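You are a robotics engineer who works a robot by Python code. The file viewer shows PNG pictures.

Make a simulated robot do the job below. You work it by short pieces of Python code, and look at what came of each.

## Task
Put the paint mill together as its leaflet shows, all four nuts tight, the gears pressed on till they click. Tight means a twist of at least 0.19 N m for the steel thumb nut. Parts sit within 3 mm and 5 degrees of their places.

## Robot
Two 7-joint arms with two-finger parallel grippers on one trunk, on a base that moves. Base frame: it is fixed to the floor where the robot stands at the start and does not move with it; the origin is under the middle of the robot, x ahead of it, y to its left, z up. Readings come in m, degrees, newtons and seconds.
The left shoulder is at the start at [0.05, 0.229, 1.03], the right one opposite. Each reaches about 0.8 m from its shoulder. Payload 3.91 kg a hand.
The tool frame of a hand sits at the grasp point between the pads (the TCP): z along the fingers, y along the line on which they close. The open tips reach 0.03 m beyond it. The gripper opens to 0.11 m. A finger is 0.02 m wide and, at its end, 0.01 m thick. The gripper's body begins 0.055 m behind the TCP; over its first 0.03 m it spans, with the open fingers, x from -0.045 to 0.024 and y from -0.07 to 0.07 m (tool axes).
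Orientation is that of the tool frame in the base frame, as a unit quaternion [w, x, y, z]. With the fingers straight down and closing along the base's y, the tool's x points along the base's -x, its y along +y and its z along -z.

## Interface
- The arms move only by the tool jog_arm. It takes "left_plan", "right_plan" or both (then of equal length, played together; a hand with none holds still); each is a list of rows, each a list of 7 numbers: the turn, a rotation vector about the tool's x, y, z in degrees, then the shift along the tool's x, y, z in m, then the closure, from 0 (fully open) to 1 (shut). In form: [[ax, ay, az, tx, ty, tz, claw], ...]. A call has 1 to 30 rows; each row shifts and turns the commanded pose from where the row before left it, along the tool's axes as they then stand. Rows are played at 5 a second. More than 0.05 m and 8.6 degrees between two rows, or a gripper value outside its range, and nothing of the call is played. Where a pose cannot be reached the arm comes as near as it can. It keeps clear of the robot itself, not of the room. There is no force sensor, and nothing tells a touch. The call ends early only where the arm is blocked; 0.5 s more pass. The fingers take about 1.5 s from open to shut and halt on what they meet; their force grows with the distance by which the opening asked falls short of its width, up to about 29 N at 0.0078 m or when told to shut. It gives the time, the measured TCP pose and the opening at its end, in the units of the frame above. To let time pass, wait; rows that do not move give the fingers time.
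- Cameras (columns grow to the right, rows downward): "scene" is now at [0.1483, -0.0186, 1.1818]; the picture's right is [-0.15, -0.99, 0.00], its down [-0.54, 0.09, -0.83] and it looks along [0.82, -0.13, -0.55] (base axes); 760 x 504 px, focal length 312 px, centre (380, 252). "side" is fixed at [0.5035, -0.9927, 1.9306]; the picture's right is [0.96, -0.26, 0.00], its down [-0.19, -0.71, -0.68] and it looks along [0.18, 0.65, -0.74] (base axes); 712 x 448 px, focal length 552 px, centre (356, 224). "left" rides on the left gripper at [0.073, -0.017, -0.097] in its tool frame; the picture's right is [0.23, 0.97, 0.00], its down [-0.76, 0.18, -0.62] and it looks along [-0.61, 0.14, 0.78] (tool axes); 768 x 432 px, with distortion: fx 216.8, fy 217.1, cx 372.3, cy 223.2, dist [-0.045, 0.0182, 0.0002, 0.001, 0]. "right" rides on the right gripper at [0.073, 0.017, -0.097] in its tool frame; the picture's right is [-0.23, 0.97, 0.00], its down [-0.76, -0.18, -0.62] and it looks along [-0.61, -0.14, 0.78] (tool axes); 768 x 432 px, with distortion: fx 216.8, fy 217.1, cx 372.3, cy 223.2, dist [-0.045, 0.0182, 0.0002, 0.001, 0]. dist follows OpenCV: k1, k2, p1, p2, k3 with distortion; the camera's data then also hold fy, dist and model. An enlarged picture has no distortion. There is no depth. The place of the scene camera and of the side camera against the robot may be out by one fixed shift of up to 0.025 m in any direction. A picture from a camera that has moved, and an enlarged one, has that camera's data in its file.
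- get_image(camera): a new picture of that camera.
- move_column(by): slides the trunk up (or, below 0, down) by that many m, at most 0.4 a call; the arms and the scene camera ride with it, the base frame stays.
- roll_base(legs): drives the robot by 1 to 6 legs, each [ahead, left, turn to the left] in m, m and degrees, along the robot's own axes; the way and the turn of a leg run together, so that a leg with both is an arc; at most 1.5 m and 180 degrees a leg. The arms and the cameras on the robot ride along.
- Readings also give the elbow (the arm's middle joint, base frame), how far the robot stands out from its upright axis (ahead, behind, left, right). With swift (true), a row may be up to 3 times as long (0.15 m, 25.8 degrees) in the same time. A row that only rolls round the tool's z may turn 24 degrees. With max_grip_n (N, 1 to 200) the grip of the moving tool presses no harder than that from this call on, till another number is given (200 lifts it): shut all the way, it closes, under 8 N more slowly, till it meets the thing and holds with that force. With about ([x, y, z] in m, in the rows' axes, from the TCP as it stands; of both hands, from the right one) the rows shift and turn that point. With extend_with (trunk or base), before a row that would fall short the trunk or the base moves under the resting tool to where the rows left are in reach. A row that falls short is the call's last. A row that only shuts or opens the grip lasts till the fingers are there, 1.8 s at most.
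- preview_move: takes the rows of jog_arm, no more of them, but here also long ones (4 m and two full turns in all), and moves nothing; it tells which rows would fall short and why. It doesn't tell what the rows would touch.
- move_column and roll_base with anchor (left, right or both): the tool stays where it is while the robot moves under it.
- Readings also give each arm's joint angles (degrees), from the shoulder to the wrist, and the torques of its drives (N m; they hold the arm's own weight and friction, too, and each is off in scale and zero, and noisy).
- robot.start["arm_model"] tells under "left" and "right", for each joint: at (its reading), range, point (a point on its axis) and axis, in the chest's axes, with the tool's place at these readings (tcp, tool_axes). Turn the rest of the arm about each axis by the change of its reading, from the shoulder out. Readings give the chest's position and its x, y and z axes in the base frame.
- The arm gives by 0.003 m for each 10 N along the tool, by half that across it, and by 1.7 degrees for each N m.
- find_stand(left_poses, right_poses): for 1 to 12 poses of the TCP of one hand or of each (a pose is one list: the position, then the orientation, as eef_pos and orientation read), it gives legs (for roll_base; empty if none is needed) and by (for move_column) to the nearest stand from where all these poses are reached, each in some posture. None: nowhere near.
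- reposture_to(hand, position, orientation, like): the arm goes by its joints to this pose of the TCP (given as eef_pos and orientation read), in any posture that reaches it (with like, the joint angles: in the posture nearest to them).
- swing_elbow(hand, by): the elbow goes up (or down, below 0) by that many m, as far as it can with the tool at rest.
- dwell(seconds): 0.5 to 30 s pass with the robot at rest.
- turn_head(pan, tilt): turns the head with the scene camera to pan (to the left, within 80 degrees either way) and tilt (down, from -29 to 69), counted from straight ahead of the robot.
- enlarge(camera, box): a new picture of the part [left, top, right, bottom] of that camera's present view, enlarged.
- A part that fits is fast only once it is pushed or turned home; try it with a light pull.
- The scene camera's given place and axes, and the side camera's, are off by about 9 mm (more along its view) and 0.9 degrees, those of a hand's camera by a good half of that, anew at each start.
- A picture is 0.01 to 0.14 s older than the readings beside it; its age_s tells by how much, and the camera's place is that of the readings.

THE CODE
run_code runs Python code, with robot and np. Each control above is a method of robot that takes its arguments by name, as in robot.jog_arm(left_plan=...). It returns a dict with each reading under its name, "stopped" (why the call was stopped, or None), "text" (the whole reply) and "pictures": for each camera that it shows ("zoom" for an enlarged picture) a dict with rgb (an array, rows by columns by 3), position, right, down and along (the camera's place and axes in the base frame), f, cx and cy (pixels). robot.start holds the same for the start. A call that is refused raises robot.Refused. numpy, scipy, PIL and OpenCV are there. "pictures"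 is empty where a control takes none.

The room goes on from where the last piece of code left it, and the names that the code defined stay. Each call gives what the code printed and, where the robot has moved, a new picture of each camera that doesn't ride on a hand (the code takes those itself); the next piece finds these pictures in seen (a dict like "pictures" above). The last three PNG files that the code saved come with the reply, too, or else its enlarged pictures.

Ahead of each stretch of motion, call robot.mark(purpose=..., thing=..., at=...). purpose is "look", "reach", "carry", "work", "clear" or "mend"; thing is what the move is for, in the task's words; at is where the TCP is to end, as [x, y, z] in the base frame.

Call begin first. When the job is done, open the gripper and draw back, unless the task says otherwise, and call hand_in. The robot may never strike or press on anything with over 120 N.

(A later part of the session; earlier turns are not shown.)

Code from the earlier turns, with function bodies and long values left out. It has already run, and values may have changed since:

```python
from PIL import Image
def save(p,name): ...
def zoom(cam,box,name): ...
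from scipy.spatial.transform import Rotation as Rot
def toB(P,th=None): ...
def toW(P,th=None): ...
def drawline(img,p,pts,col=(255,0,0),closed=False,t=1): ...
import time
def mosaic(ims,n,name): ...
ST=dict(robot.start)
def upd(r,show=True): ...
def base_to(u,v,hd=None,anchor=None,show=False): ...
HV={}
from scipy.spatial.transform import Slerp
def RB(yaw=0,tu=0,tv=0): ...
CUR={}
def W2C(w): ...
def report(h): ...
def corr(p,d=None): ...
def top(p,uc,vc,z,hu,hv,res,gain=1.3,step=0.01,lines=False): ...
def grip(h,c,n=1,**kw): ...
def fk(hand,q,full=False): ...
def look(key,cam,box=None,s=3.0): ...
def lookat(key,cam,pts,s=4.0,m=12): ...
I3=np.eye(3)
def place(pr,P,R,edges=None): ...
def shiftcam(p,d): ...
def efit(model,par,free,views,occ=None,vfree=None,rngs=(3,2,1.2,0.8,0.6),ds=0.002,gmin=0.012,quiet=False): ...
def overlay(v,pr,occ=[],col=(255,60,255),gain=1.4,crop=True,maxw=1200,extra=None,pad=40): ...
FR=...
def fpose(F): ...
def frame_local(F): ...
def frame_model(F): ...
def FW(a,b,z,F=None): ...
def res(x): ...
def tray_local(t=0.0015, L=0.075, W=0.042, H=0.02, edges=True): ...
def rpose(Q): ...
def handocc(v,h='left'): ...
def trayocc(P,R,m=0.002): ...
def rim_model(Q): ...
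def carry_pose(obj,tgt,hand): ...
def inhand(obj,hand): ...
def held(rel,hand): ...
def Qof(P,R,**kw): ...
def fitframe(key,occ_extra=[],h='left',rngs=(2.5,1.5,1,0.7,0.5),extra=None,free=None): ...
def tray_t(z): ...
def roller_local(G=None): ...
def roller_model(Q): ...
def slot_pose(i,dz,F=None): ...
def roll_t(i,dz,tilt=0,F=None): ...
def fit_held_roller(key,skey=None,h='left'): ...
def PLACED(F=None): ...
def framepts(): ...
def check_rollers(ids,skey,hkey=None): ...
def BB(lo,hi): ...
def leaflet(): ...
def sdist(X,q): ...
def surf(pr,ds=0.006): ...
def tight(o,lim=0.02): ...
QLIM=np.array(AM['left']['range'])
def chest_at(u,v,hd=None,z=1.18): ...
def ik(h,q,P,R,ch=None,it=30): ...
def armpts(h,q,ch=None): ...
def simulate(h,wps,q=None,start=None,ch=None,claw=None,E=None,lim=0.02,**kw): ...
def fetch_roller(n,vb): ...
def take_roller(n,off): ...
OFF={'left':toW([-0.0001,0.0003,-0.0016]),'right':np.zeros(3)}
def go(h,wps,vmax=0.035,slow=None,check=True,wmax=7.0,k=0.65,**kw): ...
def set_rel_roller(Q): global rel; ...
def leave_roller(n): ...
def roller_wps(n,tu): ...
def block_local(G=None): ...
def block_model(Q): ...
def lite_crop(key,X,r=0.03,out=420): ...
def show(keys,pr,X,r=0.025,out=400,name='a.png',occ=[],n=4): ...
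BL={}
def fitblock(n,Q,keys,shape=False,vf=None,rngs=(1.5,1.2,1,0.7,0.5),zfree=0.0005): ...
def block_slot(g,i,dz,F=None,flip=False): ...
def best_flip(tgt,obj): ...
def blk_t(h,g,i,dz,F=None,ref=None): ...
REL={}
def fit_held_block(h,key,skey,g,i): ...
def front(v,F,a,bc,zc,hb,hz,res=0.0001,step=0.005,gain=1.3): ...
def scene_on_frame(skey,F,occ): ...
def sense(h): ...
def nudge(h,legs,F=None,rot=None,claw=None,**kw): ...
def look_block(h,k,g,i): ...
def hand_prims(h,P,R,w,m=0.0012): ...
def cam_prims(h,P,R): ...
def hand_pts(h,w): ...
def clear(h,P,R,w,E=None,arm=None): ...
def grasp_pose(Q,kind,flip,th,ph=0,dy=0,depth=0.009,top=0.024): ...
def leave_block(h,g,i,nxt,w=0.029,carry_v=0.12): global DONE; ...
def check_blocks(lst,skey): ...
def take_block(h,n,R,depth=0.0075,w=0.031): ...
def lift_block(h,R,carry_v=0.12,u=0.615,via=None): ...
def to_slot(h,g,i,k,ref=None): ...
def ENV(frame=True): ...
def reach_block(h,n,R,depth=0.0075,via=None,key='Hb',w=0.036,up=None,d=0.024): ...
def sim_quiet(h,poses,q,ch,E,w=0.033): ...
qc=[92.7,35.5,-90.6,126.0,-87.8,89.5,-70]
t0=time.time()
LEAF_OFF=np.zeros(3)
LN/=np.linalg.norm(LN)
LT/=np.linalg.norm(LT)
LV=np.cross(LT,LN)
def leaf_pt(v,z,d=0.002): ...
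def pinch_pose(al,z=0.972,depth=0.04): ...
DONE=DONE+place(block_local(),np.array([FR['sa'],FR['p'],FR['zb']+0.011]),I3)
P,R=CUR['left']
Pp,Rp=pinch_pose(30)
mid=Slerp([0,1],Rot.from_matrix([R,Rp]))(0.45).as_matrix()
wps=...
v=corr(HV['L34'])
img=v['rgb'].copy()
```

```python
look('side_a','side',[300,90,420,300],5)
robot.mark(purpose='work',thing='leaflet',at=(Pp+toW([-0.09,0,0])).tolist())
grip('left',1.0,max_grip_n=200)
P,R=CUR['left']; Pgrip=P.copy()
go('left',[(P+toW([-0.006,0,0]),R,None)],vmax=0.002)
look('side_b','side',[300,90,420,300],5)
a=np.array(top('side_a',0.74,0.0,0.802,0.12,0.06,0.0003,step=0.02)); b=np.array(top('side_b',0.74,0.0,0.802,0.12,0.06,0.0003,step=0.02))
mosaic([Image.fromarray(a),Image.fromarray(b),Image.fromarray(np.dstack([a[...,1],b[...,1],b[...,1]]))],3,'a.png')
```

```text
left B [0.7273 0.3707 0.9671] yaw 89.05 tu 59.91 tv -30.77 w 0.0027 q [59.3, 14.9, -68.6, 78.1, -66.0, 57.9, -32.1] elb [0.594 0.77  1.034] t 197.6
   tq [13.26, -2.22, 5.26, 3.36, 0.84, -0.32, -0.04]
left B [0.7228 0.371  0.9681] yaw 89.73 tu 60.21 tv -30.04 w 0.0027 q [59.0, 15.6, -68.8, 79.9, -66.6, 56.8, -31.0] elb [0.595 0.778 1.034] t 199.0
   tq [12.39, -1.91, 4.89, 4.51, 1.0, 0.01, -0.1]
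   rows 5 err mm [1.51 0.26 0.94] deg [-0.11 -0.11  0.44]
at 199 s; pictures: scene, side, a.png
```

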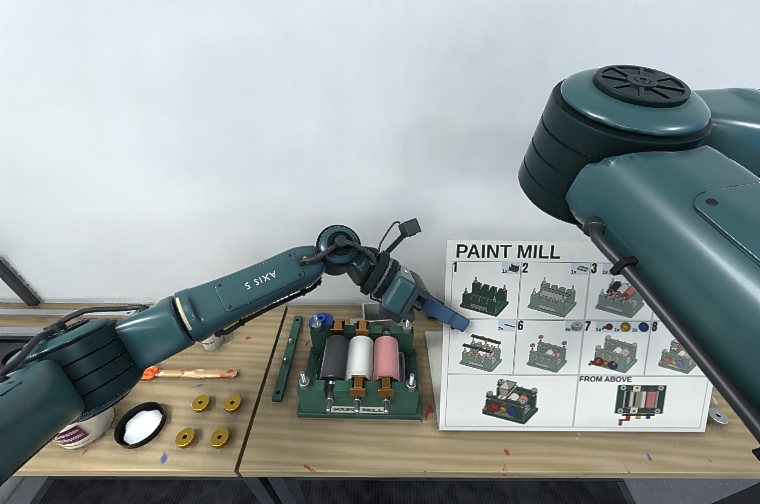

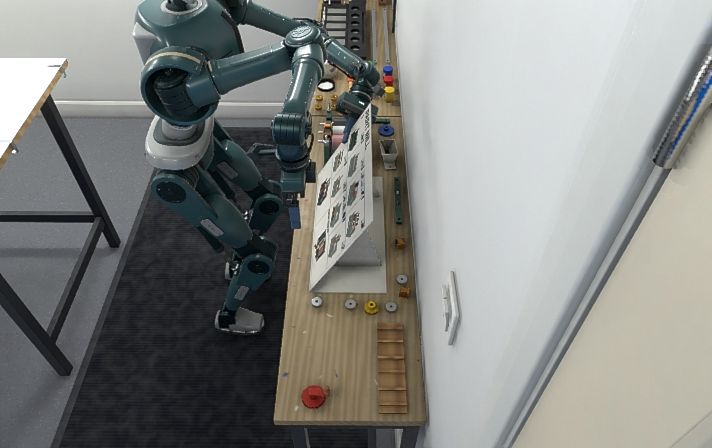

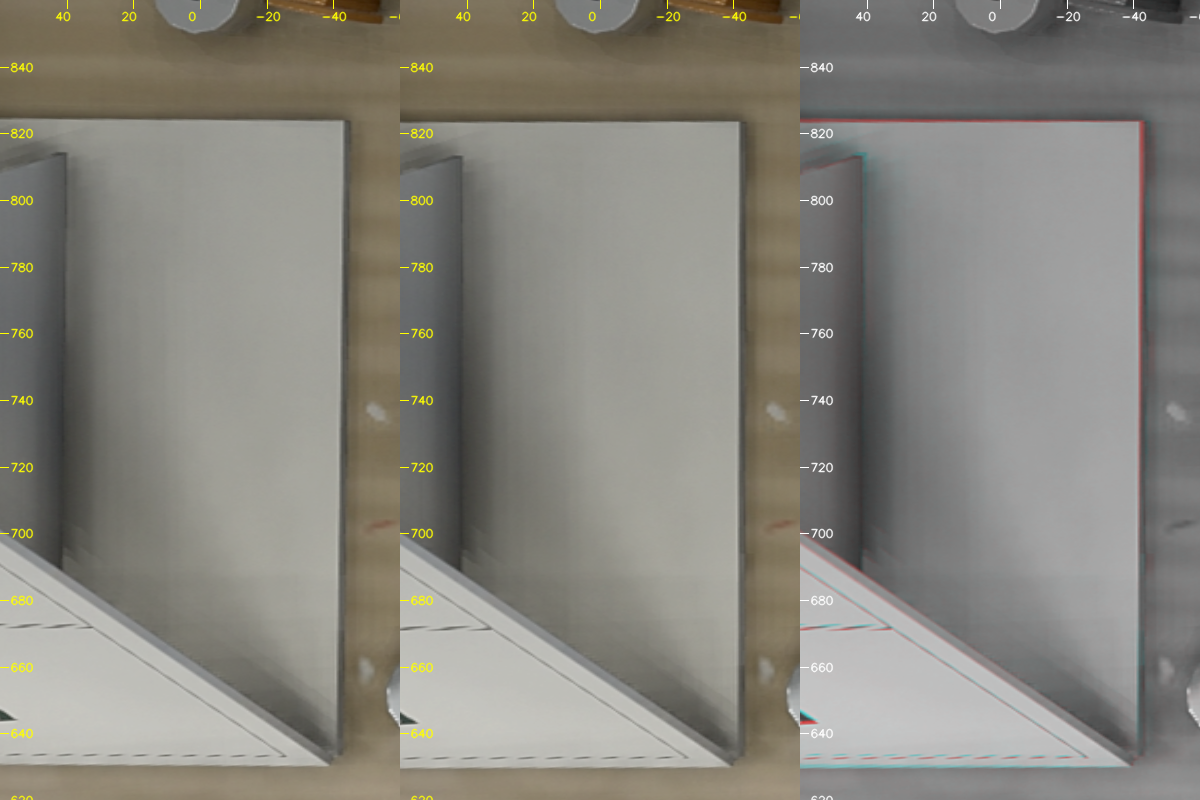

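```python
P,R=CUR['left']
go('left',[(np.r_[(P+toW([-0.025,0,0]))[:2],Pgrip[2]],Rot.from_euler('z',-0.8,degrees=True).as_matrix()@R,None)],vmax=0.006)
def plate_view(key):
    look(key,'side',[290,90,420,310],4.5); return top(key,0.70,0.17,0.802,0.18,0.26,0.0005,step=0.02,lines=True)
plate_view('side_c').save('a.png')
```

```text
left B [0.6978 0.3714 0.9682] yaw 88.73 tu 59.61 tv -30.97 w 0.0027 q [58.1, 17.8, -70.1, 86.1, -68.3, 54.6, -27.8] elb [0.587 0.788 1.027] t 200.4
   tq [11.71, -1.53, 5.19, 3.47, 1.31, -0.12, -0.2]
   rows 6 err mm [-0.04  0.48  1.03] deg [ 0.26 -0.02  0.06]
at 200 s; pictures: scene, side, a.png
```

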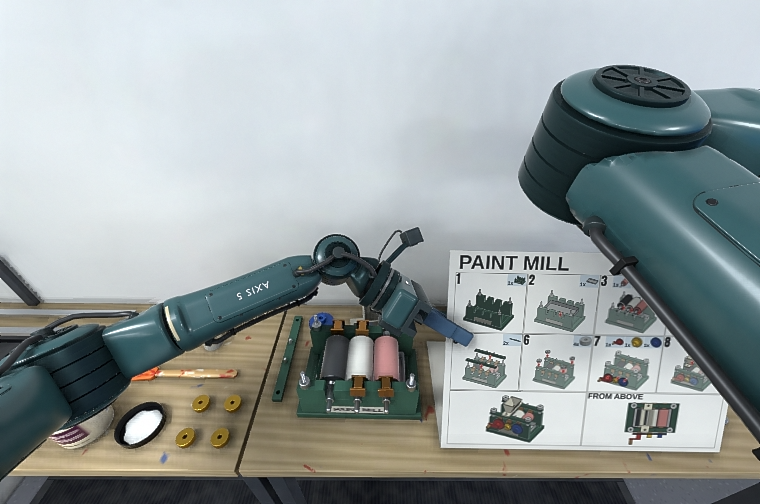

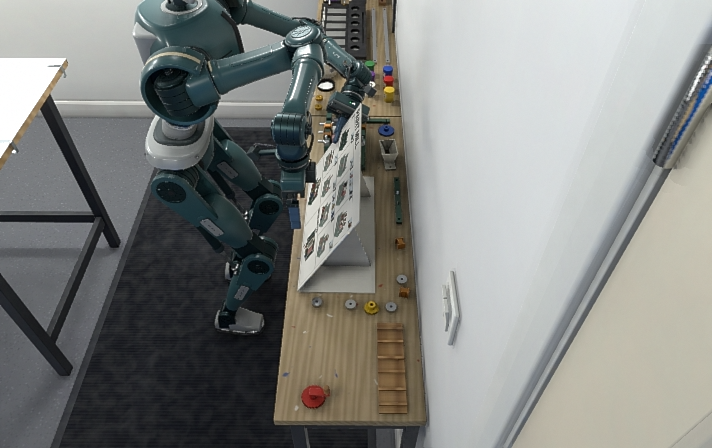

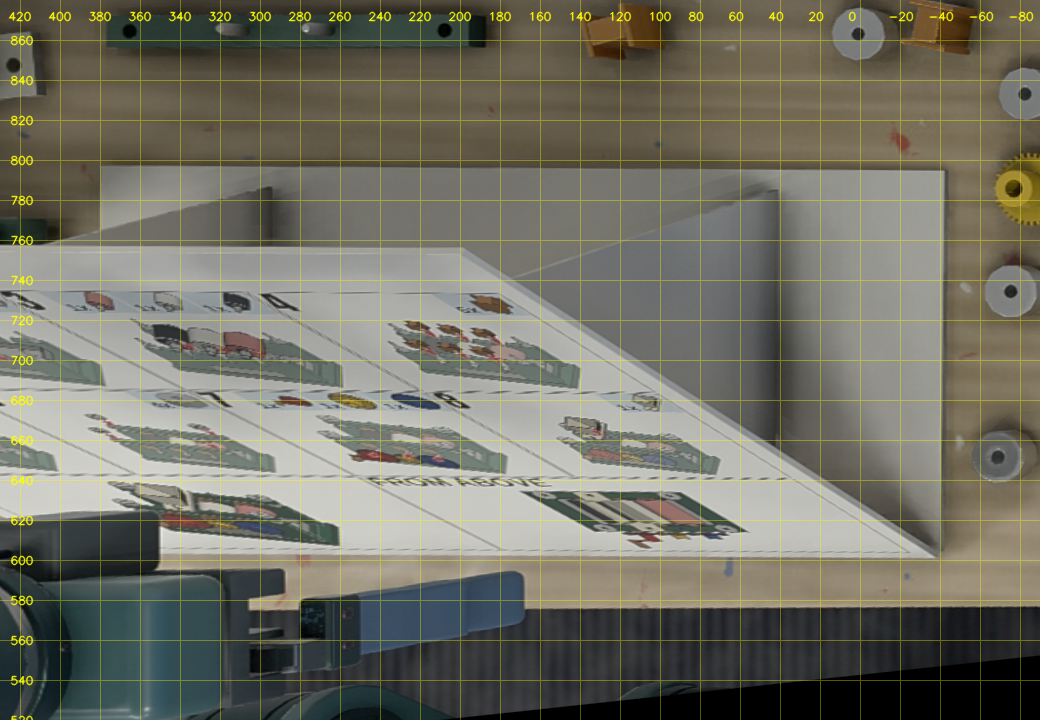

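```python
P,R=CUR['left']
go('left',[(np.r_[(P+toW([-0.046,0,0]))[:2],Pgrip[2]+0.0003],R,None)],vmax=0.009)
Prel=CUR['left']
robot.mark(purpose='clear',thing='leaflet',at=toW([0.60,0.55,1.08]).tolist())
grip('left',W2C(0.028))
plate_view('side_d').save('a.png')
```

```text
left B [0.6525 0.3718 0.9689] yaw 88.93 tu 59.68 tv -30.74 w 0.0027 q [57.8, 21.9, -74.1, 97.6, -72.0, 48.0, -20.5] elb [0.579 0.809 1.03 ] t 202.2
   tq [10.23, -1.0, 3.7, 4.17, 0.68, 0.26, -0.13]
   rows 7 err mm [0.68 0.34 1.45] deg [-0.02 -0.05  0.12]
left B [0.6518 0.3705 0.9671] yaw 88.22 tu 59.42 tv -31.33 w 0.0279 q [57.7, 21.6, -74.1, 97.2, -71.8, 48.4, -21.1] elb [0.579 0.809 1.029] t 203.0
   tq [11.05, -1.7, 5.53, 3.21, 0.95, -0.43, -0.08]
at 203 s; pictures: scene, side, a.png
```

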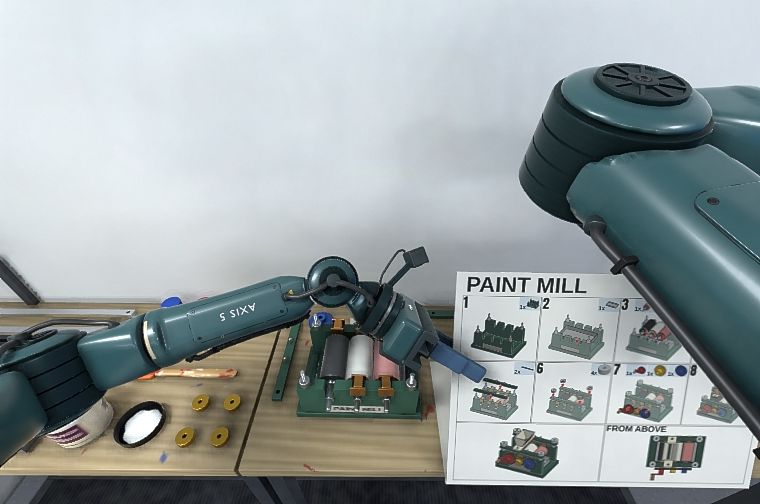

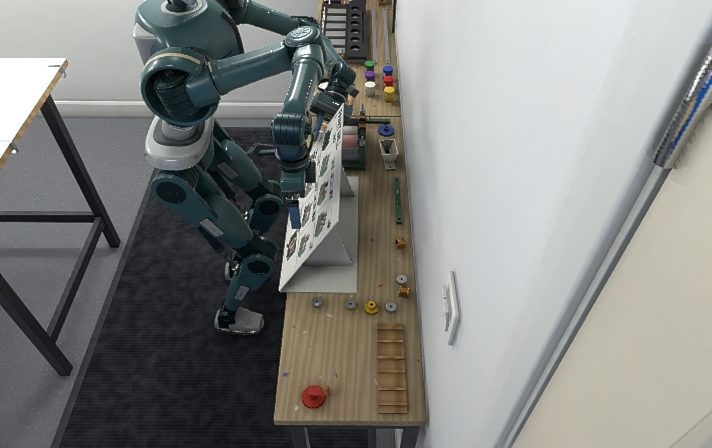

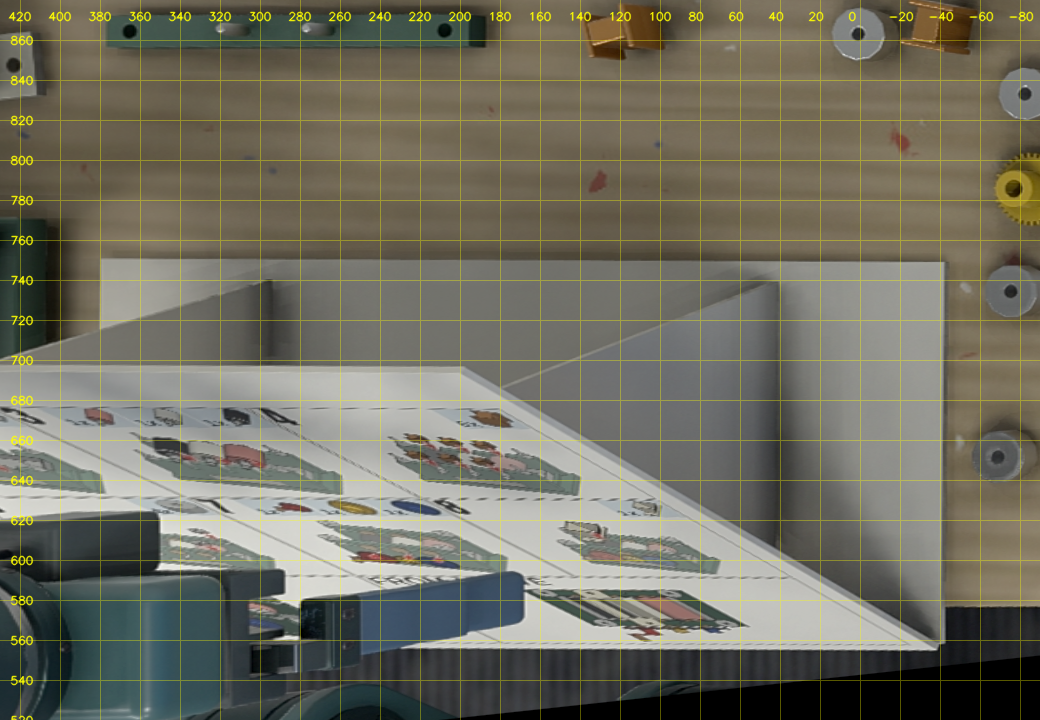

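```python
LEAF_OFF=toW([-0.075,0.0005,0])
P,R=CUR['left']; Rn=RB(yaw=-5,tv=10); mid=Slerp([0,1],Rot.from_matrix([R,Rn]))(0.35).as_matrix()
wps=[(P-0.06*R[:,2],R,None,0.025),(toW([0.665,0.51,1.02]),mid,W2C(0.034)),(toW([0.66,0.58,1.035]),Rn,None)]
simulate('left',wps); go('left',wps)
robot.mark(purpose='reach',thing='bearing block',at=grasp_pose(BL['back1'],'A',0,13)[0].tolist())
upd(robot.move_column(by=0.10),False); sense('left'); report('left'); print(ST['chest position'],ST['trunk travel left (down, up)'],ST['stands out'],toB(ST['right_eef_pos']))
zoom('side',[100,60,340,360],'a.png')
for n,kind,flip in(('back1','A',0),('back2','B',1)):
  for ub,dv in((0.33,-0.12),(0.36,-0.12),(0.36,-0.06)):
    for th in(12,16):
        P,R=grasp_pose(BL[n],kind,flip,th,depth=0.008); ch=chest_at(ub,BL[n]['v']+dv,z=1.28); t,Rt=fk('left',ST['left_joint angles']); st=(ch[0]+ch[1]@t,ch[1]@Rt)
        print(n,ub,dv,th,end=' '); simulate('left',[(P+toW([-0.03,0,0.25]),R,None),(P+toW([0,0,0.10]),R,None),(P,R,None)],start=st,ch=ch,lim=0.025)
```

```text
sim rows 22 q [  85.   35.  -77.  123.  -98.  100. -100.] elb [0.592 0.873 1.166] ikerr 0.0 limit margin 15 {'fing-leaflet': 9}
left B [0.6608 0.5811 1.0348] yaw -5.21 tu 0.06 tv 10.46 w 0.0338 q [84.7, 35.1, -76.1, 122.8, -98.3, 100.6, -100.3] elb [0.594 0.875 1.162] t 207.9
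   tq [10.67, -0.64, 4.77, -0.08, -0.09, 0.09, 0.12]
   rows 22 err mm [ 0.77  1.12 -0.22] deg [-0.14 -0.43 -0.22]
left B [0.6609 0.5817 1.1338] yaw -4.98 tu 0.08 tv 10.17 w 0.0338 q [85.6, 35.2, -77.0, 122.6, -97.6, 100.0, -100.1] elb [0.594 0.876 1.261] t 209.7
   tq [11.4, -0.77, 5.42, 0.47, -0.04, 0.11, 0.02]
[0.3988, 0.3864, 1.2801] [-0.5, 0.003] [0.417, 0.295, 0.455, 0.527] [0.6151 0.0262 1.1623]
back1 0.33 -0.12 12 sim rows 12 q [  61.   24.  -90.   72. -122.   62. -135.] elb [0.633 0.171 1.137] ikerr 0.0 limit margin 16 {'fore-leaflet': -17, 'fing-nuts': -1, 'body-wall': 10, 'fing-table': 14, 'fing-wall': 22}
back1 0.33 -0.12 16 sim rows 12 q [  60.   26.  -91.   76. -127.   59. -131.] elb [0.628 0.181 1.135] ikerr 0.0 limit margin 16 {'fore-leaflet': -23, 'fing-nuts': -1, 'fing-table': 13, 'body-wall': 17, 'cam-leaflet': 21, 'fing-wall': 22}
back1 0.36 -0.12 12 sim rows 12 q [  60.   28.  -92.   81. -125.   63. -129.] elb [0.654 0.189 1.136] ikerr 0.0 limit margin 16 {'fore-leaflet': -11, 'fing-nuts': -1, 'body-wall': 10, 'fing-table': 14, 'fing-wall': 22}
back1 0.36 -0.12 16 sim rows 11 q [  59.   30.  -92.   84. -130.   60. -125.] elb [0.649 0.197 1.135] ikerr 0.0 limit margin 17 {'fore-leaflet': -18, 'fing-nuts': -1, 'fing-table': 13, 'body-wall': 17, 'fing-wall': 22, 'cam-leaflet': 22}
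back1 0.36 -0.06 12 sim rows 12 q [  61.   19.  -94.   76. -125.   64. -125.] elb [0.672 0.202 1.133] ikerr 0.0 limit margin 16 {'fore-leaflet': -8, 'fing-nuts': -1, 'body-wall': 10, 'fing-table': 14, 'upper-leaflet': 19, 'fing-wall': 22}
back1 0.36 -0.06 16 sim rows 12 q [  60.   20.  -95.   79. -130.   62. -121.] elb [0.668 0.21  1.131] ikerr 0.0 limit margin 16 {'fore-leaflet': -14, 'fing-nuts': -1, 'fing-table': 13, 'body-wall': 17, 'cam-leaflet': 19, 'upper-leaflet': 19, 'fing-wall': 22}
back2 0.33 -0.12 12 sim rows 12 q [  61.   22.  -92.   71. -125.   67. -106.] elb [0.639 0.314 1.138] ikerr 0.0 limit margin 16 {'fore-leaflet': -15, 'body-wall': 12, 'fing-table': 14, 'fing-wall': 23}
back2 0.33 -0.12 16 sim rows 12 q [  61.   22.  -93.   75. -130.   66. -101.] elb [0.637 0.319 1.137] ikerr 0.0 limit margin 16 {'fore-leaflet': -20, 'fing-table': 13, 'body-wall': 19, 'fing-wall': 23, 'cam-leaflet': 23}
back2 0.36 -0.12 12 sim rows 12 q [  61.   25.  -93.   80. -127.   68. -101.] elb [0.662 0.332 1.137] ikerr 0.0 limit margin 16 {'fore-leaflet': -10, 'body-wall': 12, 'fing-table': 14, 'fing-wall': 23}
back2 0.36 -0.12 16 sim rows 12 q [  60.   26.  -95.   83. -133.   68.  -96.] elb [0.66  0.334 1.136] ikerr 0.0 limit margin 16 {'fore-leaflet': -15, 'fing-table': 13, 'body-wall': 19, 'cam-leaflet': 22, 'fing-wall': 23}
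back2 0.36 -0.06 12 sim rows 12 q [  62.   15.  -95.   74. -126.   69.  -97.] elb [0.677 0.342 1.134] ikerr 0.0 limit margin 15 {'fore-leaflet': -6, 'body-wall': 12, 'fing-table': 14, 'upper-leaflet': 18, 'fing-wall': 23}
back2 0.36 -0.06 16 sim rows 12 q [  62.   16.  -97.   77. -131.   69.  -92.] elb [0.676 0.344 1.134] ikerr 0.0 limit margin 15 {'fore-leaflet': -11, 'fing-table': 13, 'upper-leaflet': 18, 'body-wall': 19, 'cam-leaflet': 22, 'fing-wall': 23}
at 210 s; pictures: scene, side, a.png
```

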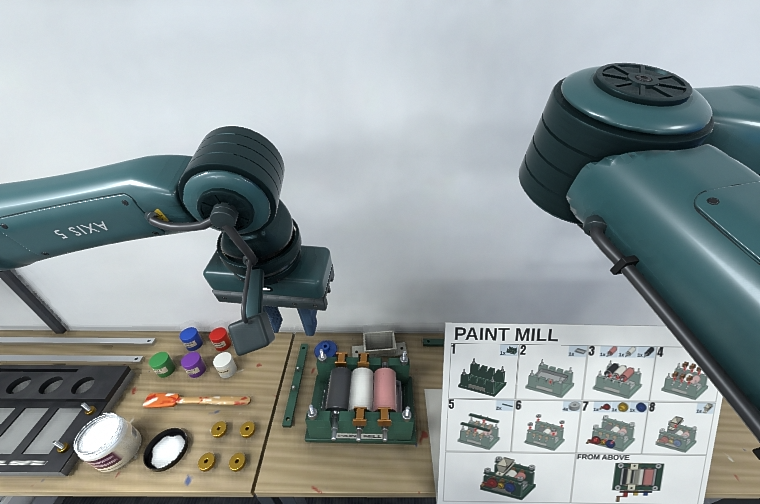

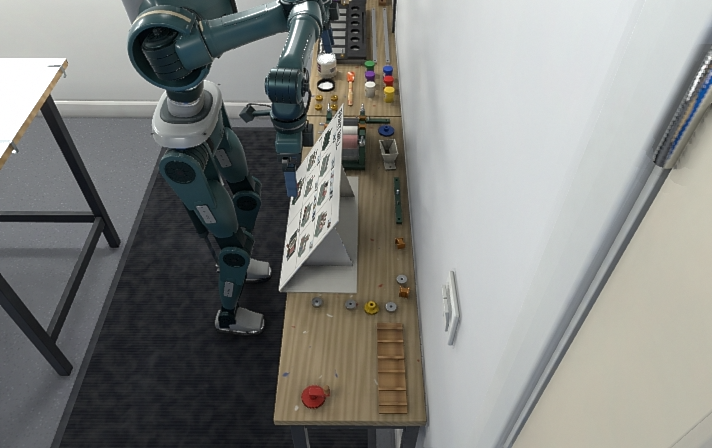

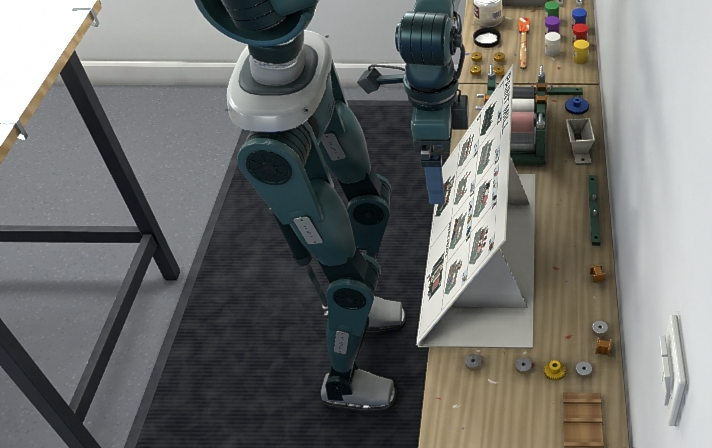

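```python
def swing(h,q,by):
    q=np.array(q,float); t0,R0=fk(h,q); z0=fk(h,q,True)[2][3][2]; ch=(np.zeros(3),I3)
    for i in range(200):
        t,Rr,pts,axs=fk(h,q,True); dz=z0+by-pts[3][2]
        if abs(dz)<0.001: break
        J=np.vstack([np.cross(axs,t-pts).T,axs.T]); n=np.linalg.svd(J)[2][-1]; g=sum(n[j]*np.cross(axs[j],pts[3]-pts[j])[2] for j in range(3))
        if abs(g)<1e-3: break
        q2=q+np.degrees(n*np.clip(dz/g,-0.02,0.02))
        if np.any(q2<QLIM[:,0]+3) or np.any(q2>QLIM[:,1]-3): break
        q=ik(h,q2,t0,R0,ch)[0]
    return q
for by in(0.06,0.10):
  qs=swing('left',ST['left_joint angles'],by); print(qs.round(0))
  for n,kind,flip in(('back1','A',0),('back2','B',1)):
    for ub,dv in((0.36,-0.12),(0.40,-0.12),(0.40,-0.06)):
        th=13; P,R=grasp_pose(BL[n],kind,flip,th,depth=0.007); ch=chest_at(ub,BL[n]['v']+dv,z=1.28); t,Rt=fk('left',qs); st=(ch[0]+ch[1]@t,ch[1]@Rt)
        print(n,ub,dv,th,end=' '); simulate('left',[(P+toW([-0.02,0,0.25]),R,None),(P+toW([0,0,0.10]),R,None),(P,R,None)],q=qs,start=st,ch=ch,lim=0.03)
```

```text
[100.  36. -92. 123. -91.  88. -99.]
back1 0.36 -0.12 13 sim rows 12 q [  69.   27. -107.   82. -119.   55. -123.] elb [0.675 0.185 1.174] ikerr 0.0 limit margin 25 {'fing-nuts': 0, 'fore-leaflet': 11, 'body-wall': 12, 'fing-table': 15, 'fing-wall': 22, 'cam-leaflet': 27}
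back1 0.4 -0.12 13 sim rows 11 q [  69.   30. -109.   92. -124.   56. -115.] elb [0.707 0.201 1.175] ikerr 0.0 limit margin 24 {'fing-nuts': 0, 'body-wall': 12, 'fing-table': 15, 'fing-wall': 22, 'fore-leaflet': 24, 'cam-leaflet': 27}
back1 0.4 -0.06 13 sim rows 11 q [  70.   20. -110.   87. -123.   58. -110.] elb [0.727 0.212 1.171] ikerr 0.0 limit margin 25 {'fing-nuts': 0, 'body-wall': 12, 'fing-table': 15, 'fing-wall': 22, 'cam-leaflet': 28}
back2 0.36 -0.12 13 sim rows 12 q [  71.   23. -109.   81. -120.   60.  -94.] elb [0.683 0.325 1.176] ikerr 0.0 limit margin 25 {'body-wall': 14, 'fore-leaflet': 15, 'fing-table': 15, 'fing-wall': 23, 'cam-leaflet': 29}
back2 0.4 -0.12 13 sim rows 12 q [  70.   26. -111.   90. -125.   62.  -86.] elb [0.717 0.34  1.178] ikerr 0.0 limit margin 23 {'body-wall': 14, 'fing-table': 15, 'fing-wall': 23, 'fore-leaflet': 28, 'cam-leaflet': 29}
back2 0.4 -0.06 13 sim rows 12 q [  71.   16. -112.   85. -122.   63.  -82.] elb [0.734 0.348 1.174] ikerr 0.0 limit margin 24 {'body-wall': 14, 'fing-table': 15, 'fing-wall': 23, 'cam-leaflet': 29}
[ 109.   35. -102.  123.  -87.   80.  -99.]
back1 0.36 -0.12 13 sim rows 12 q [  75.   25. -117.   82. -114.   49. -119.] elb [0.688 0.175 1.199] ikerr 0.0 limit margin 25 {'fing-nuts': 0, 'body-wall': 12, 'fing-table': 15, 'fing-wall': 22, 'fore-leaflet': 24, 'cam-leaflet': 27}
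back1 0.4 -0.12 13 sim rows 11 q [  76.   28. -119.   92. -121.   51. -110.] elb [0.722 0.19  1.202] ikerr 0.0 limit margin 24 {'fing-nuts': 0, 'body-wall': 12, 'fing-table': 15, 'fing-wall': 22, 'cam-leaflet': 27}
back1 0.4 -0.06 13 sim rows 11 q [  76.   18. -119.   87. -119.   52. -106.] elb [0.739 0.199 1.198] ikerr 0.0 limit margin 25 {'fing-nuts': 0, 'body-wall': 12, 'fing-table': 15, 'fing-wall': 22, 'cam-leaflet': 28}
back2 0.36 -0.12 13 sim rows 12 q [  77.   21. -119.   81. -115.   54.  -90.] elb [0.696 0.313 1.203] ikerr 0.0 limit margin 25 {'body-wall': 14, 'fing-table': 15, 'fing-wall': 23, 'fore-leaflet': 28, 'cam-leaflet': 29}
back2 0.4 -0.12 13 sim rows 12 q [  77.   23. -121.   90. -120.   56.  -81.] elb [0.732 0.327 1.206] ikerr 0.0 limit margin 23 {'body-wall': 14, 'fing-table': 15, 'fing-wall': 23, 'cam-leaflet': 29}
back2 0.4 -0.06 13 sim rows 12 q [  77.   13. -121.   85. -117.   57.  -78.] elb [0.746 0.334 1.203] ikerr 0.0 limit margin 24 {'body-wall': 14, 'fing-table': 15, 'fing-wall': 23, 'cam-leaflet': 29}
at 210 s; pictures: none, as the robot has not moved
```

```python
upd(robot.swing_elbow(hand='left',by=0.09),False); OFF['left']*=0
base_to(0.38,-0.14); sense('left'); report('left')
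Pg,Rg=grasp_pose(BL['back1'],'A',0,14,depth=0.008)
wps=[(Pg+toW([-0.035,0,0.24]),Rg,W2C(0.032)),(Pg+toW([-0.012,0,0.12]),Rg,None),(Pg+toW([-0.006,0,0.05]),Rg,None,0.025)]
q=simulate('left',wps,lim=0.04)
```

```text
base [ 0.3727 -0.1449] -16.1 t 216.5
left B [ 0.7576 -0.0506  1.1344] yaw -6.28 tu 0.21 tv 10.12 w 0.0338 q [106.0, 35.8, -98.2, 122.5, -88.5, 83.3, -99.2] elb [0.685 0.247 1.347] t 216.5
   tq [10.46, -0.92, 4.93, -0.87, -0.15, 0.03, 0.0]
sim rows 10 q [  79.   28. -113.   94. -117.   57. -112.] elb [0.706 0.21  1.217] ikerr 0.0 limit margin 24 {'cam-leaflet': 12, 'body-wall': 20, 'fing-wall': 28}
at 217 s; pictures: scene, side
```

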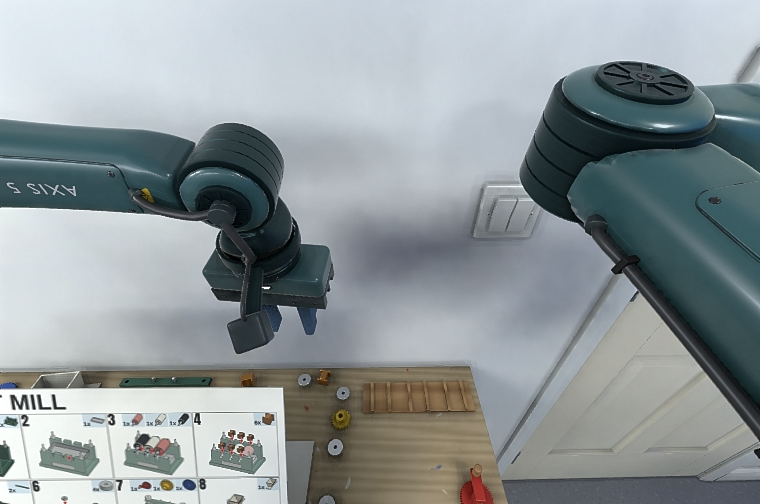

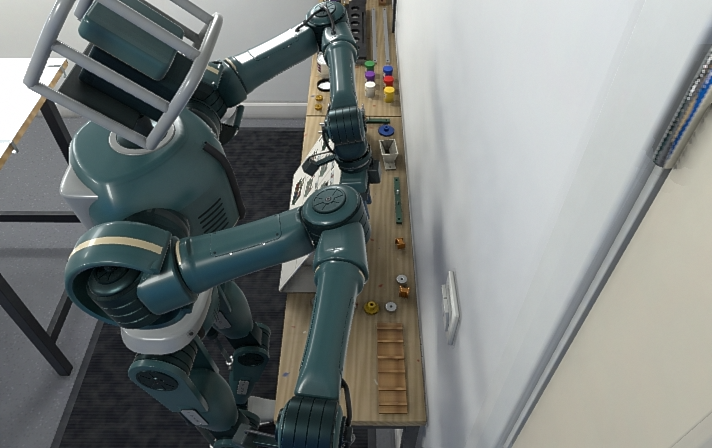

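```python
p=lookat('S35','scene',[toW([u,v,z]) for u in(0.76,0.9) for v in(-0.13,0.40) for z in(0.8,0.83)],6,m=3); save(p,'a.png')
wps=[(Pg+toW([-0.022,0,0.24]),Rg,W2C(0.032)),(Pg+toW([-0.004,0,0.12]),Rg,None),(Pg+toW([-0.003,0,0.035]),Rg,None,0.025)]
q=simulate('left',wps,lim=0.04); go('left',wps)
n='back1'; Q=BL[n]
lookat('Hb','left',[rpose(Q)[0]+np.array(d) for d in[(.05,.06,0),(-.05,-.06,0),(.05,-.06,.03),(-.05,.06,.03)]],6,m=4)
V=fitblock(n,Q,['Hb'],rngs=(3,2,1.2,0.8,0.5),zfree=0.001)
show(V,block_model(BL[n]),rpose(BL[n])[0]+[0,0,0.012],r=0.06,out=700,name='b.png')
```

```text
sim rows 11 q [  77.   27. -113.   91. -118.   56. -112.] elb [0.706 0.205 1.208] ikerr 0.0 limit margin 25 {'body-wall': 17, 'cam-leaflet': 21, 'fing-wall': 25, 'fing-nuts': 34}
left B [ 0.8544 -0.0466  0.8776] yaw -10.61 tu 2.66 tv 13.60 w 0.032 q [76.9, 26.9, -112.5, 91.1, -118.2, 56.1, -112.7] elb [0.702 0.205 1.207] t 219.1
   tq [12.48, -0.72, 5.27, 1.1, -0.17, 0.0, 0.07]
   rows 11 err mm [ 0.01 -0.5  -1.05] deg [0.01 0.16 0.06]
back1 [0.8637, -0.0493, 0.798] -10.9
at 219 s; pictures: scene, side, a.png, b.png
```

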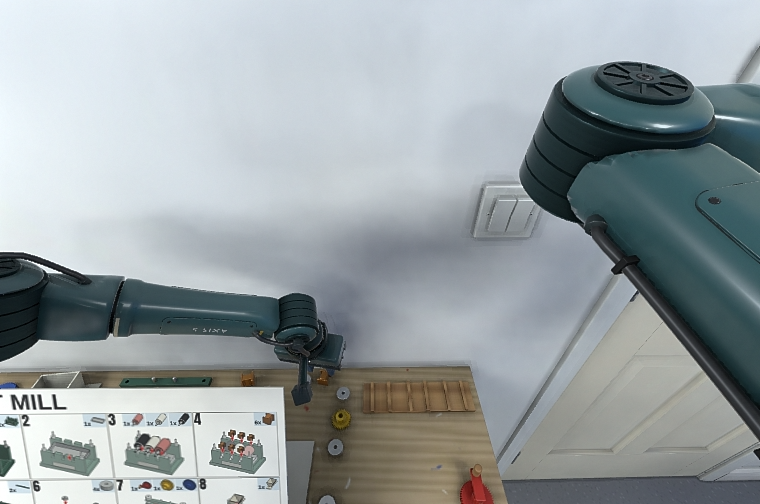

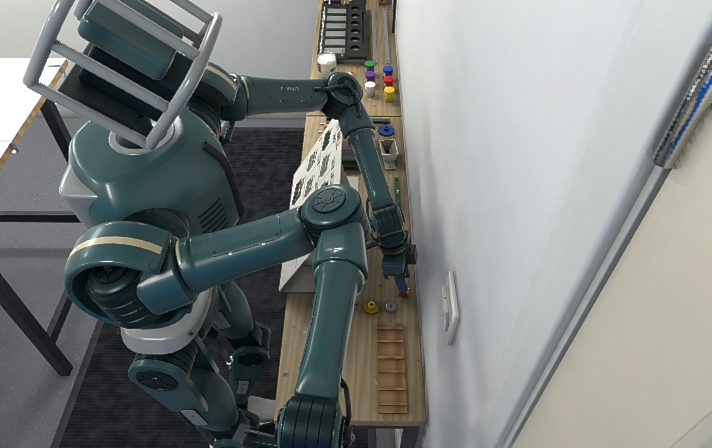

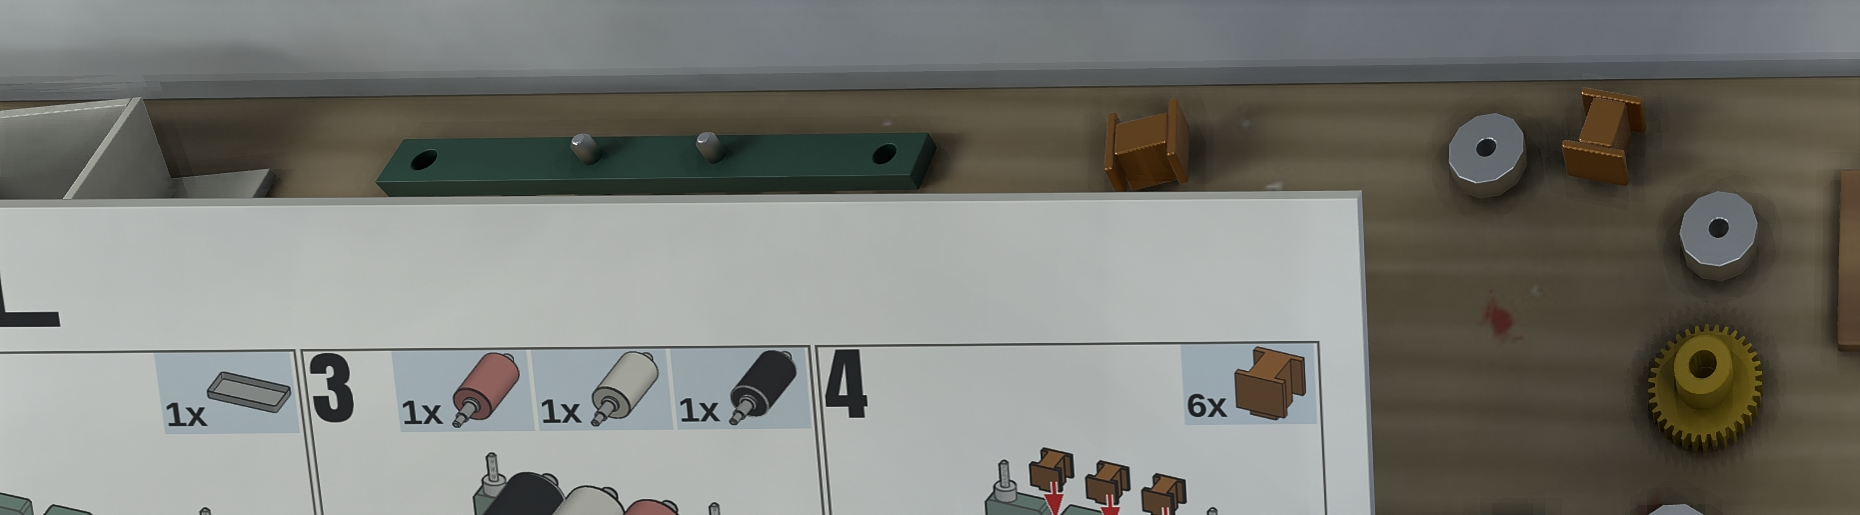

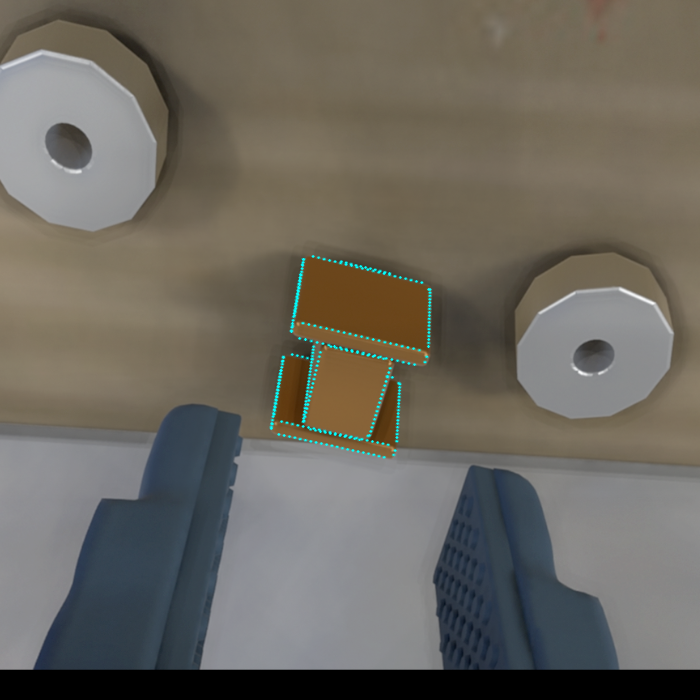

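```python
Pg,Rg=grasp_pose(BL['back1'],'A',0,14,depth=0.0085); Pg=Pg+toW([0.0004,0,0])
go('left',[(Pg+[0,0,0.012],Rg,W2C(0.028),0.012),(Pg,Rg,None,0.006)])
Q=BL['back1']; lookat('Hb','left',[rpose(Q)[0]+np.array(d) for d in[(.03,.03,0),(-.03,-.03,0),(.03,-.03,.03),(-.03,.03,.03)]],6,m=4)
V=fitblock('back1',Q,['Hb'],rngs=(2,1.2,0.8,0.5),zfree=0.0007)
o=inhand(rpose(BL['back1']),CUR['left']); print('grip middle in tool',o[0]+o[1]@np.array([0,0,0.020]))
show(V,block_model(BL['back1']),rpose(BL['back1'])[0]+[0,0,0.012],r=0.03,out=600,name='b.png')
```

```text
left B [ 0.8566 -0.0487  0.8426] yaw -10.70 tu 2.66 tv 13.85 w 0.0289 q [72.8, 24.3, -113.5, 85.4, -120.6, 52.6, -113.0] elb [0.703 0.192 1.187] t 220.4
   tq [12.62, -0.51, 4.53, 1.32, -0.31, -0.11, 0.1]
   rows 5 err mm [-0.3  -0.76 -0.05] deg [-0.04 -0.09 -0.1 ]
back1 [0.8637, -0.0495, 0.7983] -11.0
grip middle in tool [-0.0009  0.0006  0.0252]
at 220 s; pictures: scene, side, b.png
```

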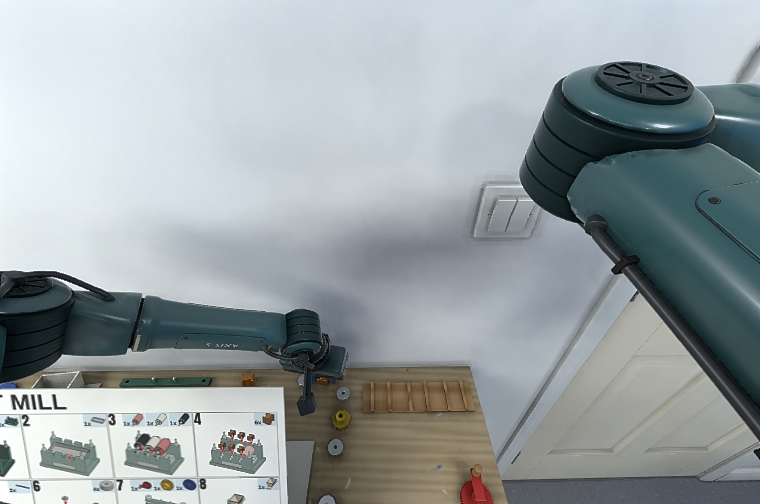

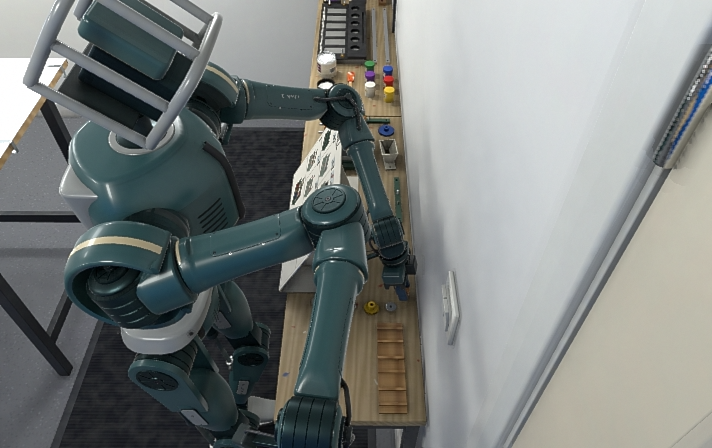

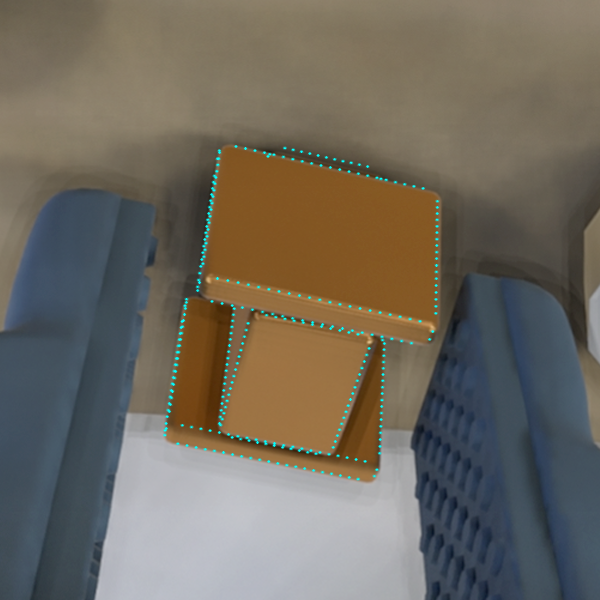

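```python
def close_block(h,n):
    grip(h,1.0,max_grip_n=14); Q=BL[n]
    REL[h]=inhand(rpose(Q),CUR[h]); Rr=REL[h][1]; j=np.argmax(np.abs(Rr[1])); a=Rr[:,j]*np.sign(Rr[1,j]); D=Rot.align_vectors([[0,1,0]],[a])[0].as_matrix()
    c=REL[h][0]+Rr@np.array([0,0,0.02]); c[1]=0; REL[h]=(c-D@Rr@np.array([0,0,0.02]),D@Rr)
def check_held(h,key):
    o=held(REL[h],CUR[h]); lookat(key,h,[o[0]+np.array(d) for d in[(.03,.03,0),(-.03,-.03,0),(.03,-.03,.03),(-.03,.03,.03)]],6,m=4); v=corr(HV[key]); hp=CUR[h]
    Q,_=efit(block_model,Qof(*o),dict(u=.001,v=.001,z=.0007,yaw=.03,rx=.03,ry=.03),[v],[hand_prims(h,*hp,ST[h+'_gripper_width'],0.0003)],rngs=(2,1.5,1,0.7,0.5),ds=0.001,quiet=True)
    r=inhand(rpose(Q),hp); print('in-hand change mm',((r[0]-REL[h][0])*1000).round(2),'deg',np.degrees(Rot.from_matrix(r[1]@REL[h][1].T).as_rotvec()).round(2))
    show([v],block_model(Q),rpose(Q)[0]+[0,0,0.012],r=0.03,out=500,name='b.png'); return r
close_block('left','back1')
robot.mark(purpose='carry',thing='bearing block',at=blk_t('left',1,-1,0)[0].tolist())
P,R=CUR['left']
wps=[(P+toW([-0.001,0,0.04]),R,None,0.02),(P+toW([-0.005,0,0.13]),R,None),(P+toW([-0.03,0,0.24]),R,None),(toW([0.77,-0.05,1.135]),RB(yaw=-0.7,tv=14),None)]
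simulate('left',wps); go('left',wps)
r=check_held('left','Hc')
```

```text
left B [ 0.8573 -0.0471  0.8425] yaw -10.65 tu 2.62 tv 13.94 w 0.0216 q [72.8, 24.5, -113.5, 85.4, -120.7, 52.6, -113.0] elb [0.707 0.193 1.184] t 221.8
   tq [13.23, -0.31, 4.67, 1.34, -0.2, -0.03, 0.06]
sim rows 12 q [105.  36. -98. 123. -93.  84. -93.] elb [0.684 0.247 1.344] ikerr 0.0 limit margin 21 {'fing-nuts': 8, 'body-wall': 14, 'cam-leaflet': 19}
left B [ 0.7703 -0.0525  1.1357] yaw -0.78 tu -0.25 tv 13.79 w 0.0215 q [105.5, 35.1, -98.2, 122.1, -92.7, 83.5, -92.9] elb [0.689 0.243 1.347] t 224.6
   tq [10.85, -1.08, 5.5, -1.36, -0.22, -0.01, 0.06]
   rows 12 err mm [ 0.34 -2.54  0.68] deg [ 0.31  0.13 -0.01]
in-hand change mm [-0.35 -0.11 -0.37] deg [-0.18 -0.64 -0.3 ]
at 225 s; pictures: scene, side, b.png
```

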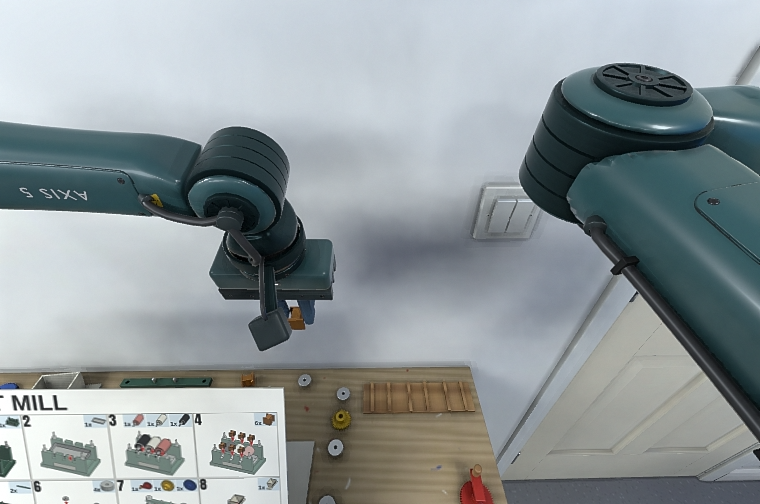

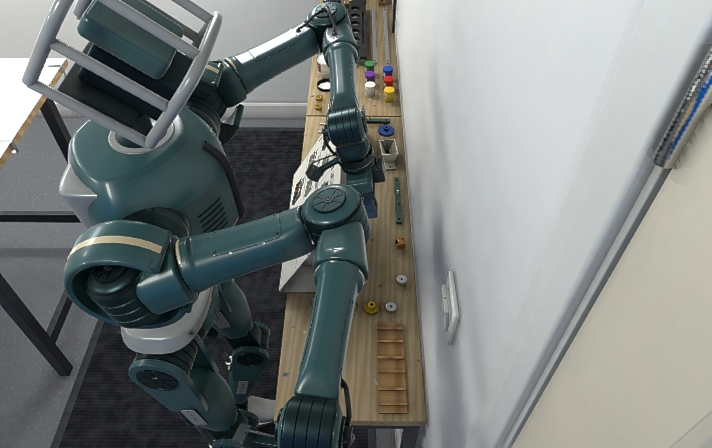

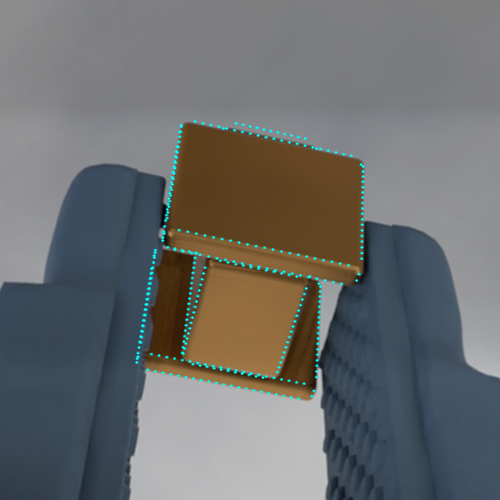

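```python
base_to(0.34,0.40); sense('left')
FR.update(u=0.7093,v=0.5034,z=0.7988)
a=blk_t('left',1,-1,0.0165); wps=[(a[0]+toW([-0.004,0.004,0.07]),a[1],None),(*a,None,0.014)]
simulate('left',wps,lim=0.03); go('left',wps); F,Q=look_block('left','36',1,-1)
```

```text
base [0.3467 0.4081] -16.2 t 229.8
sim rows 10 q [  83.   22. -114.  108. -120.   68.  -84.] elb [0.689 0.736 1.238] ikerr 0.0 limit margin 22 {'fing-frame': 11, 'body-leaflet': 28}
left B [0.7529 0.4593 0.9317] yaw -0.57 tu 0.13 tv 14.15 w 0.0215 q [83.0, 22.0, -113.6, 107.5, -120.3, 68.0, -84.3] elb [0.691 0.733 1.238] t 232.1
   tq [12.01, -1.12, 5.39, 1.81, -0.41, 0.02, 0.04]
   rows 10 err mm [-1.21 -1.62 -0.52] deg [0.02 0.03 0.07]
u 708.87±0.06  v 502.50±0.07  z 799.47±0.12  yaw -11.14±0.85 | n [653] med mm 0.178
block from seat mm [-0.8  -1.02 15.83] rot deg [-0.25 -0.17  0.01]
   in-hand change mm [-0.14 -0.29 -0.5 ]
at 232 s; pictures: scene, side, a.png
```

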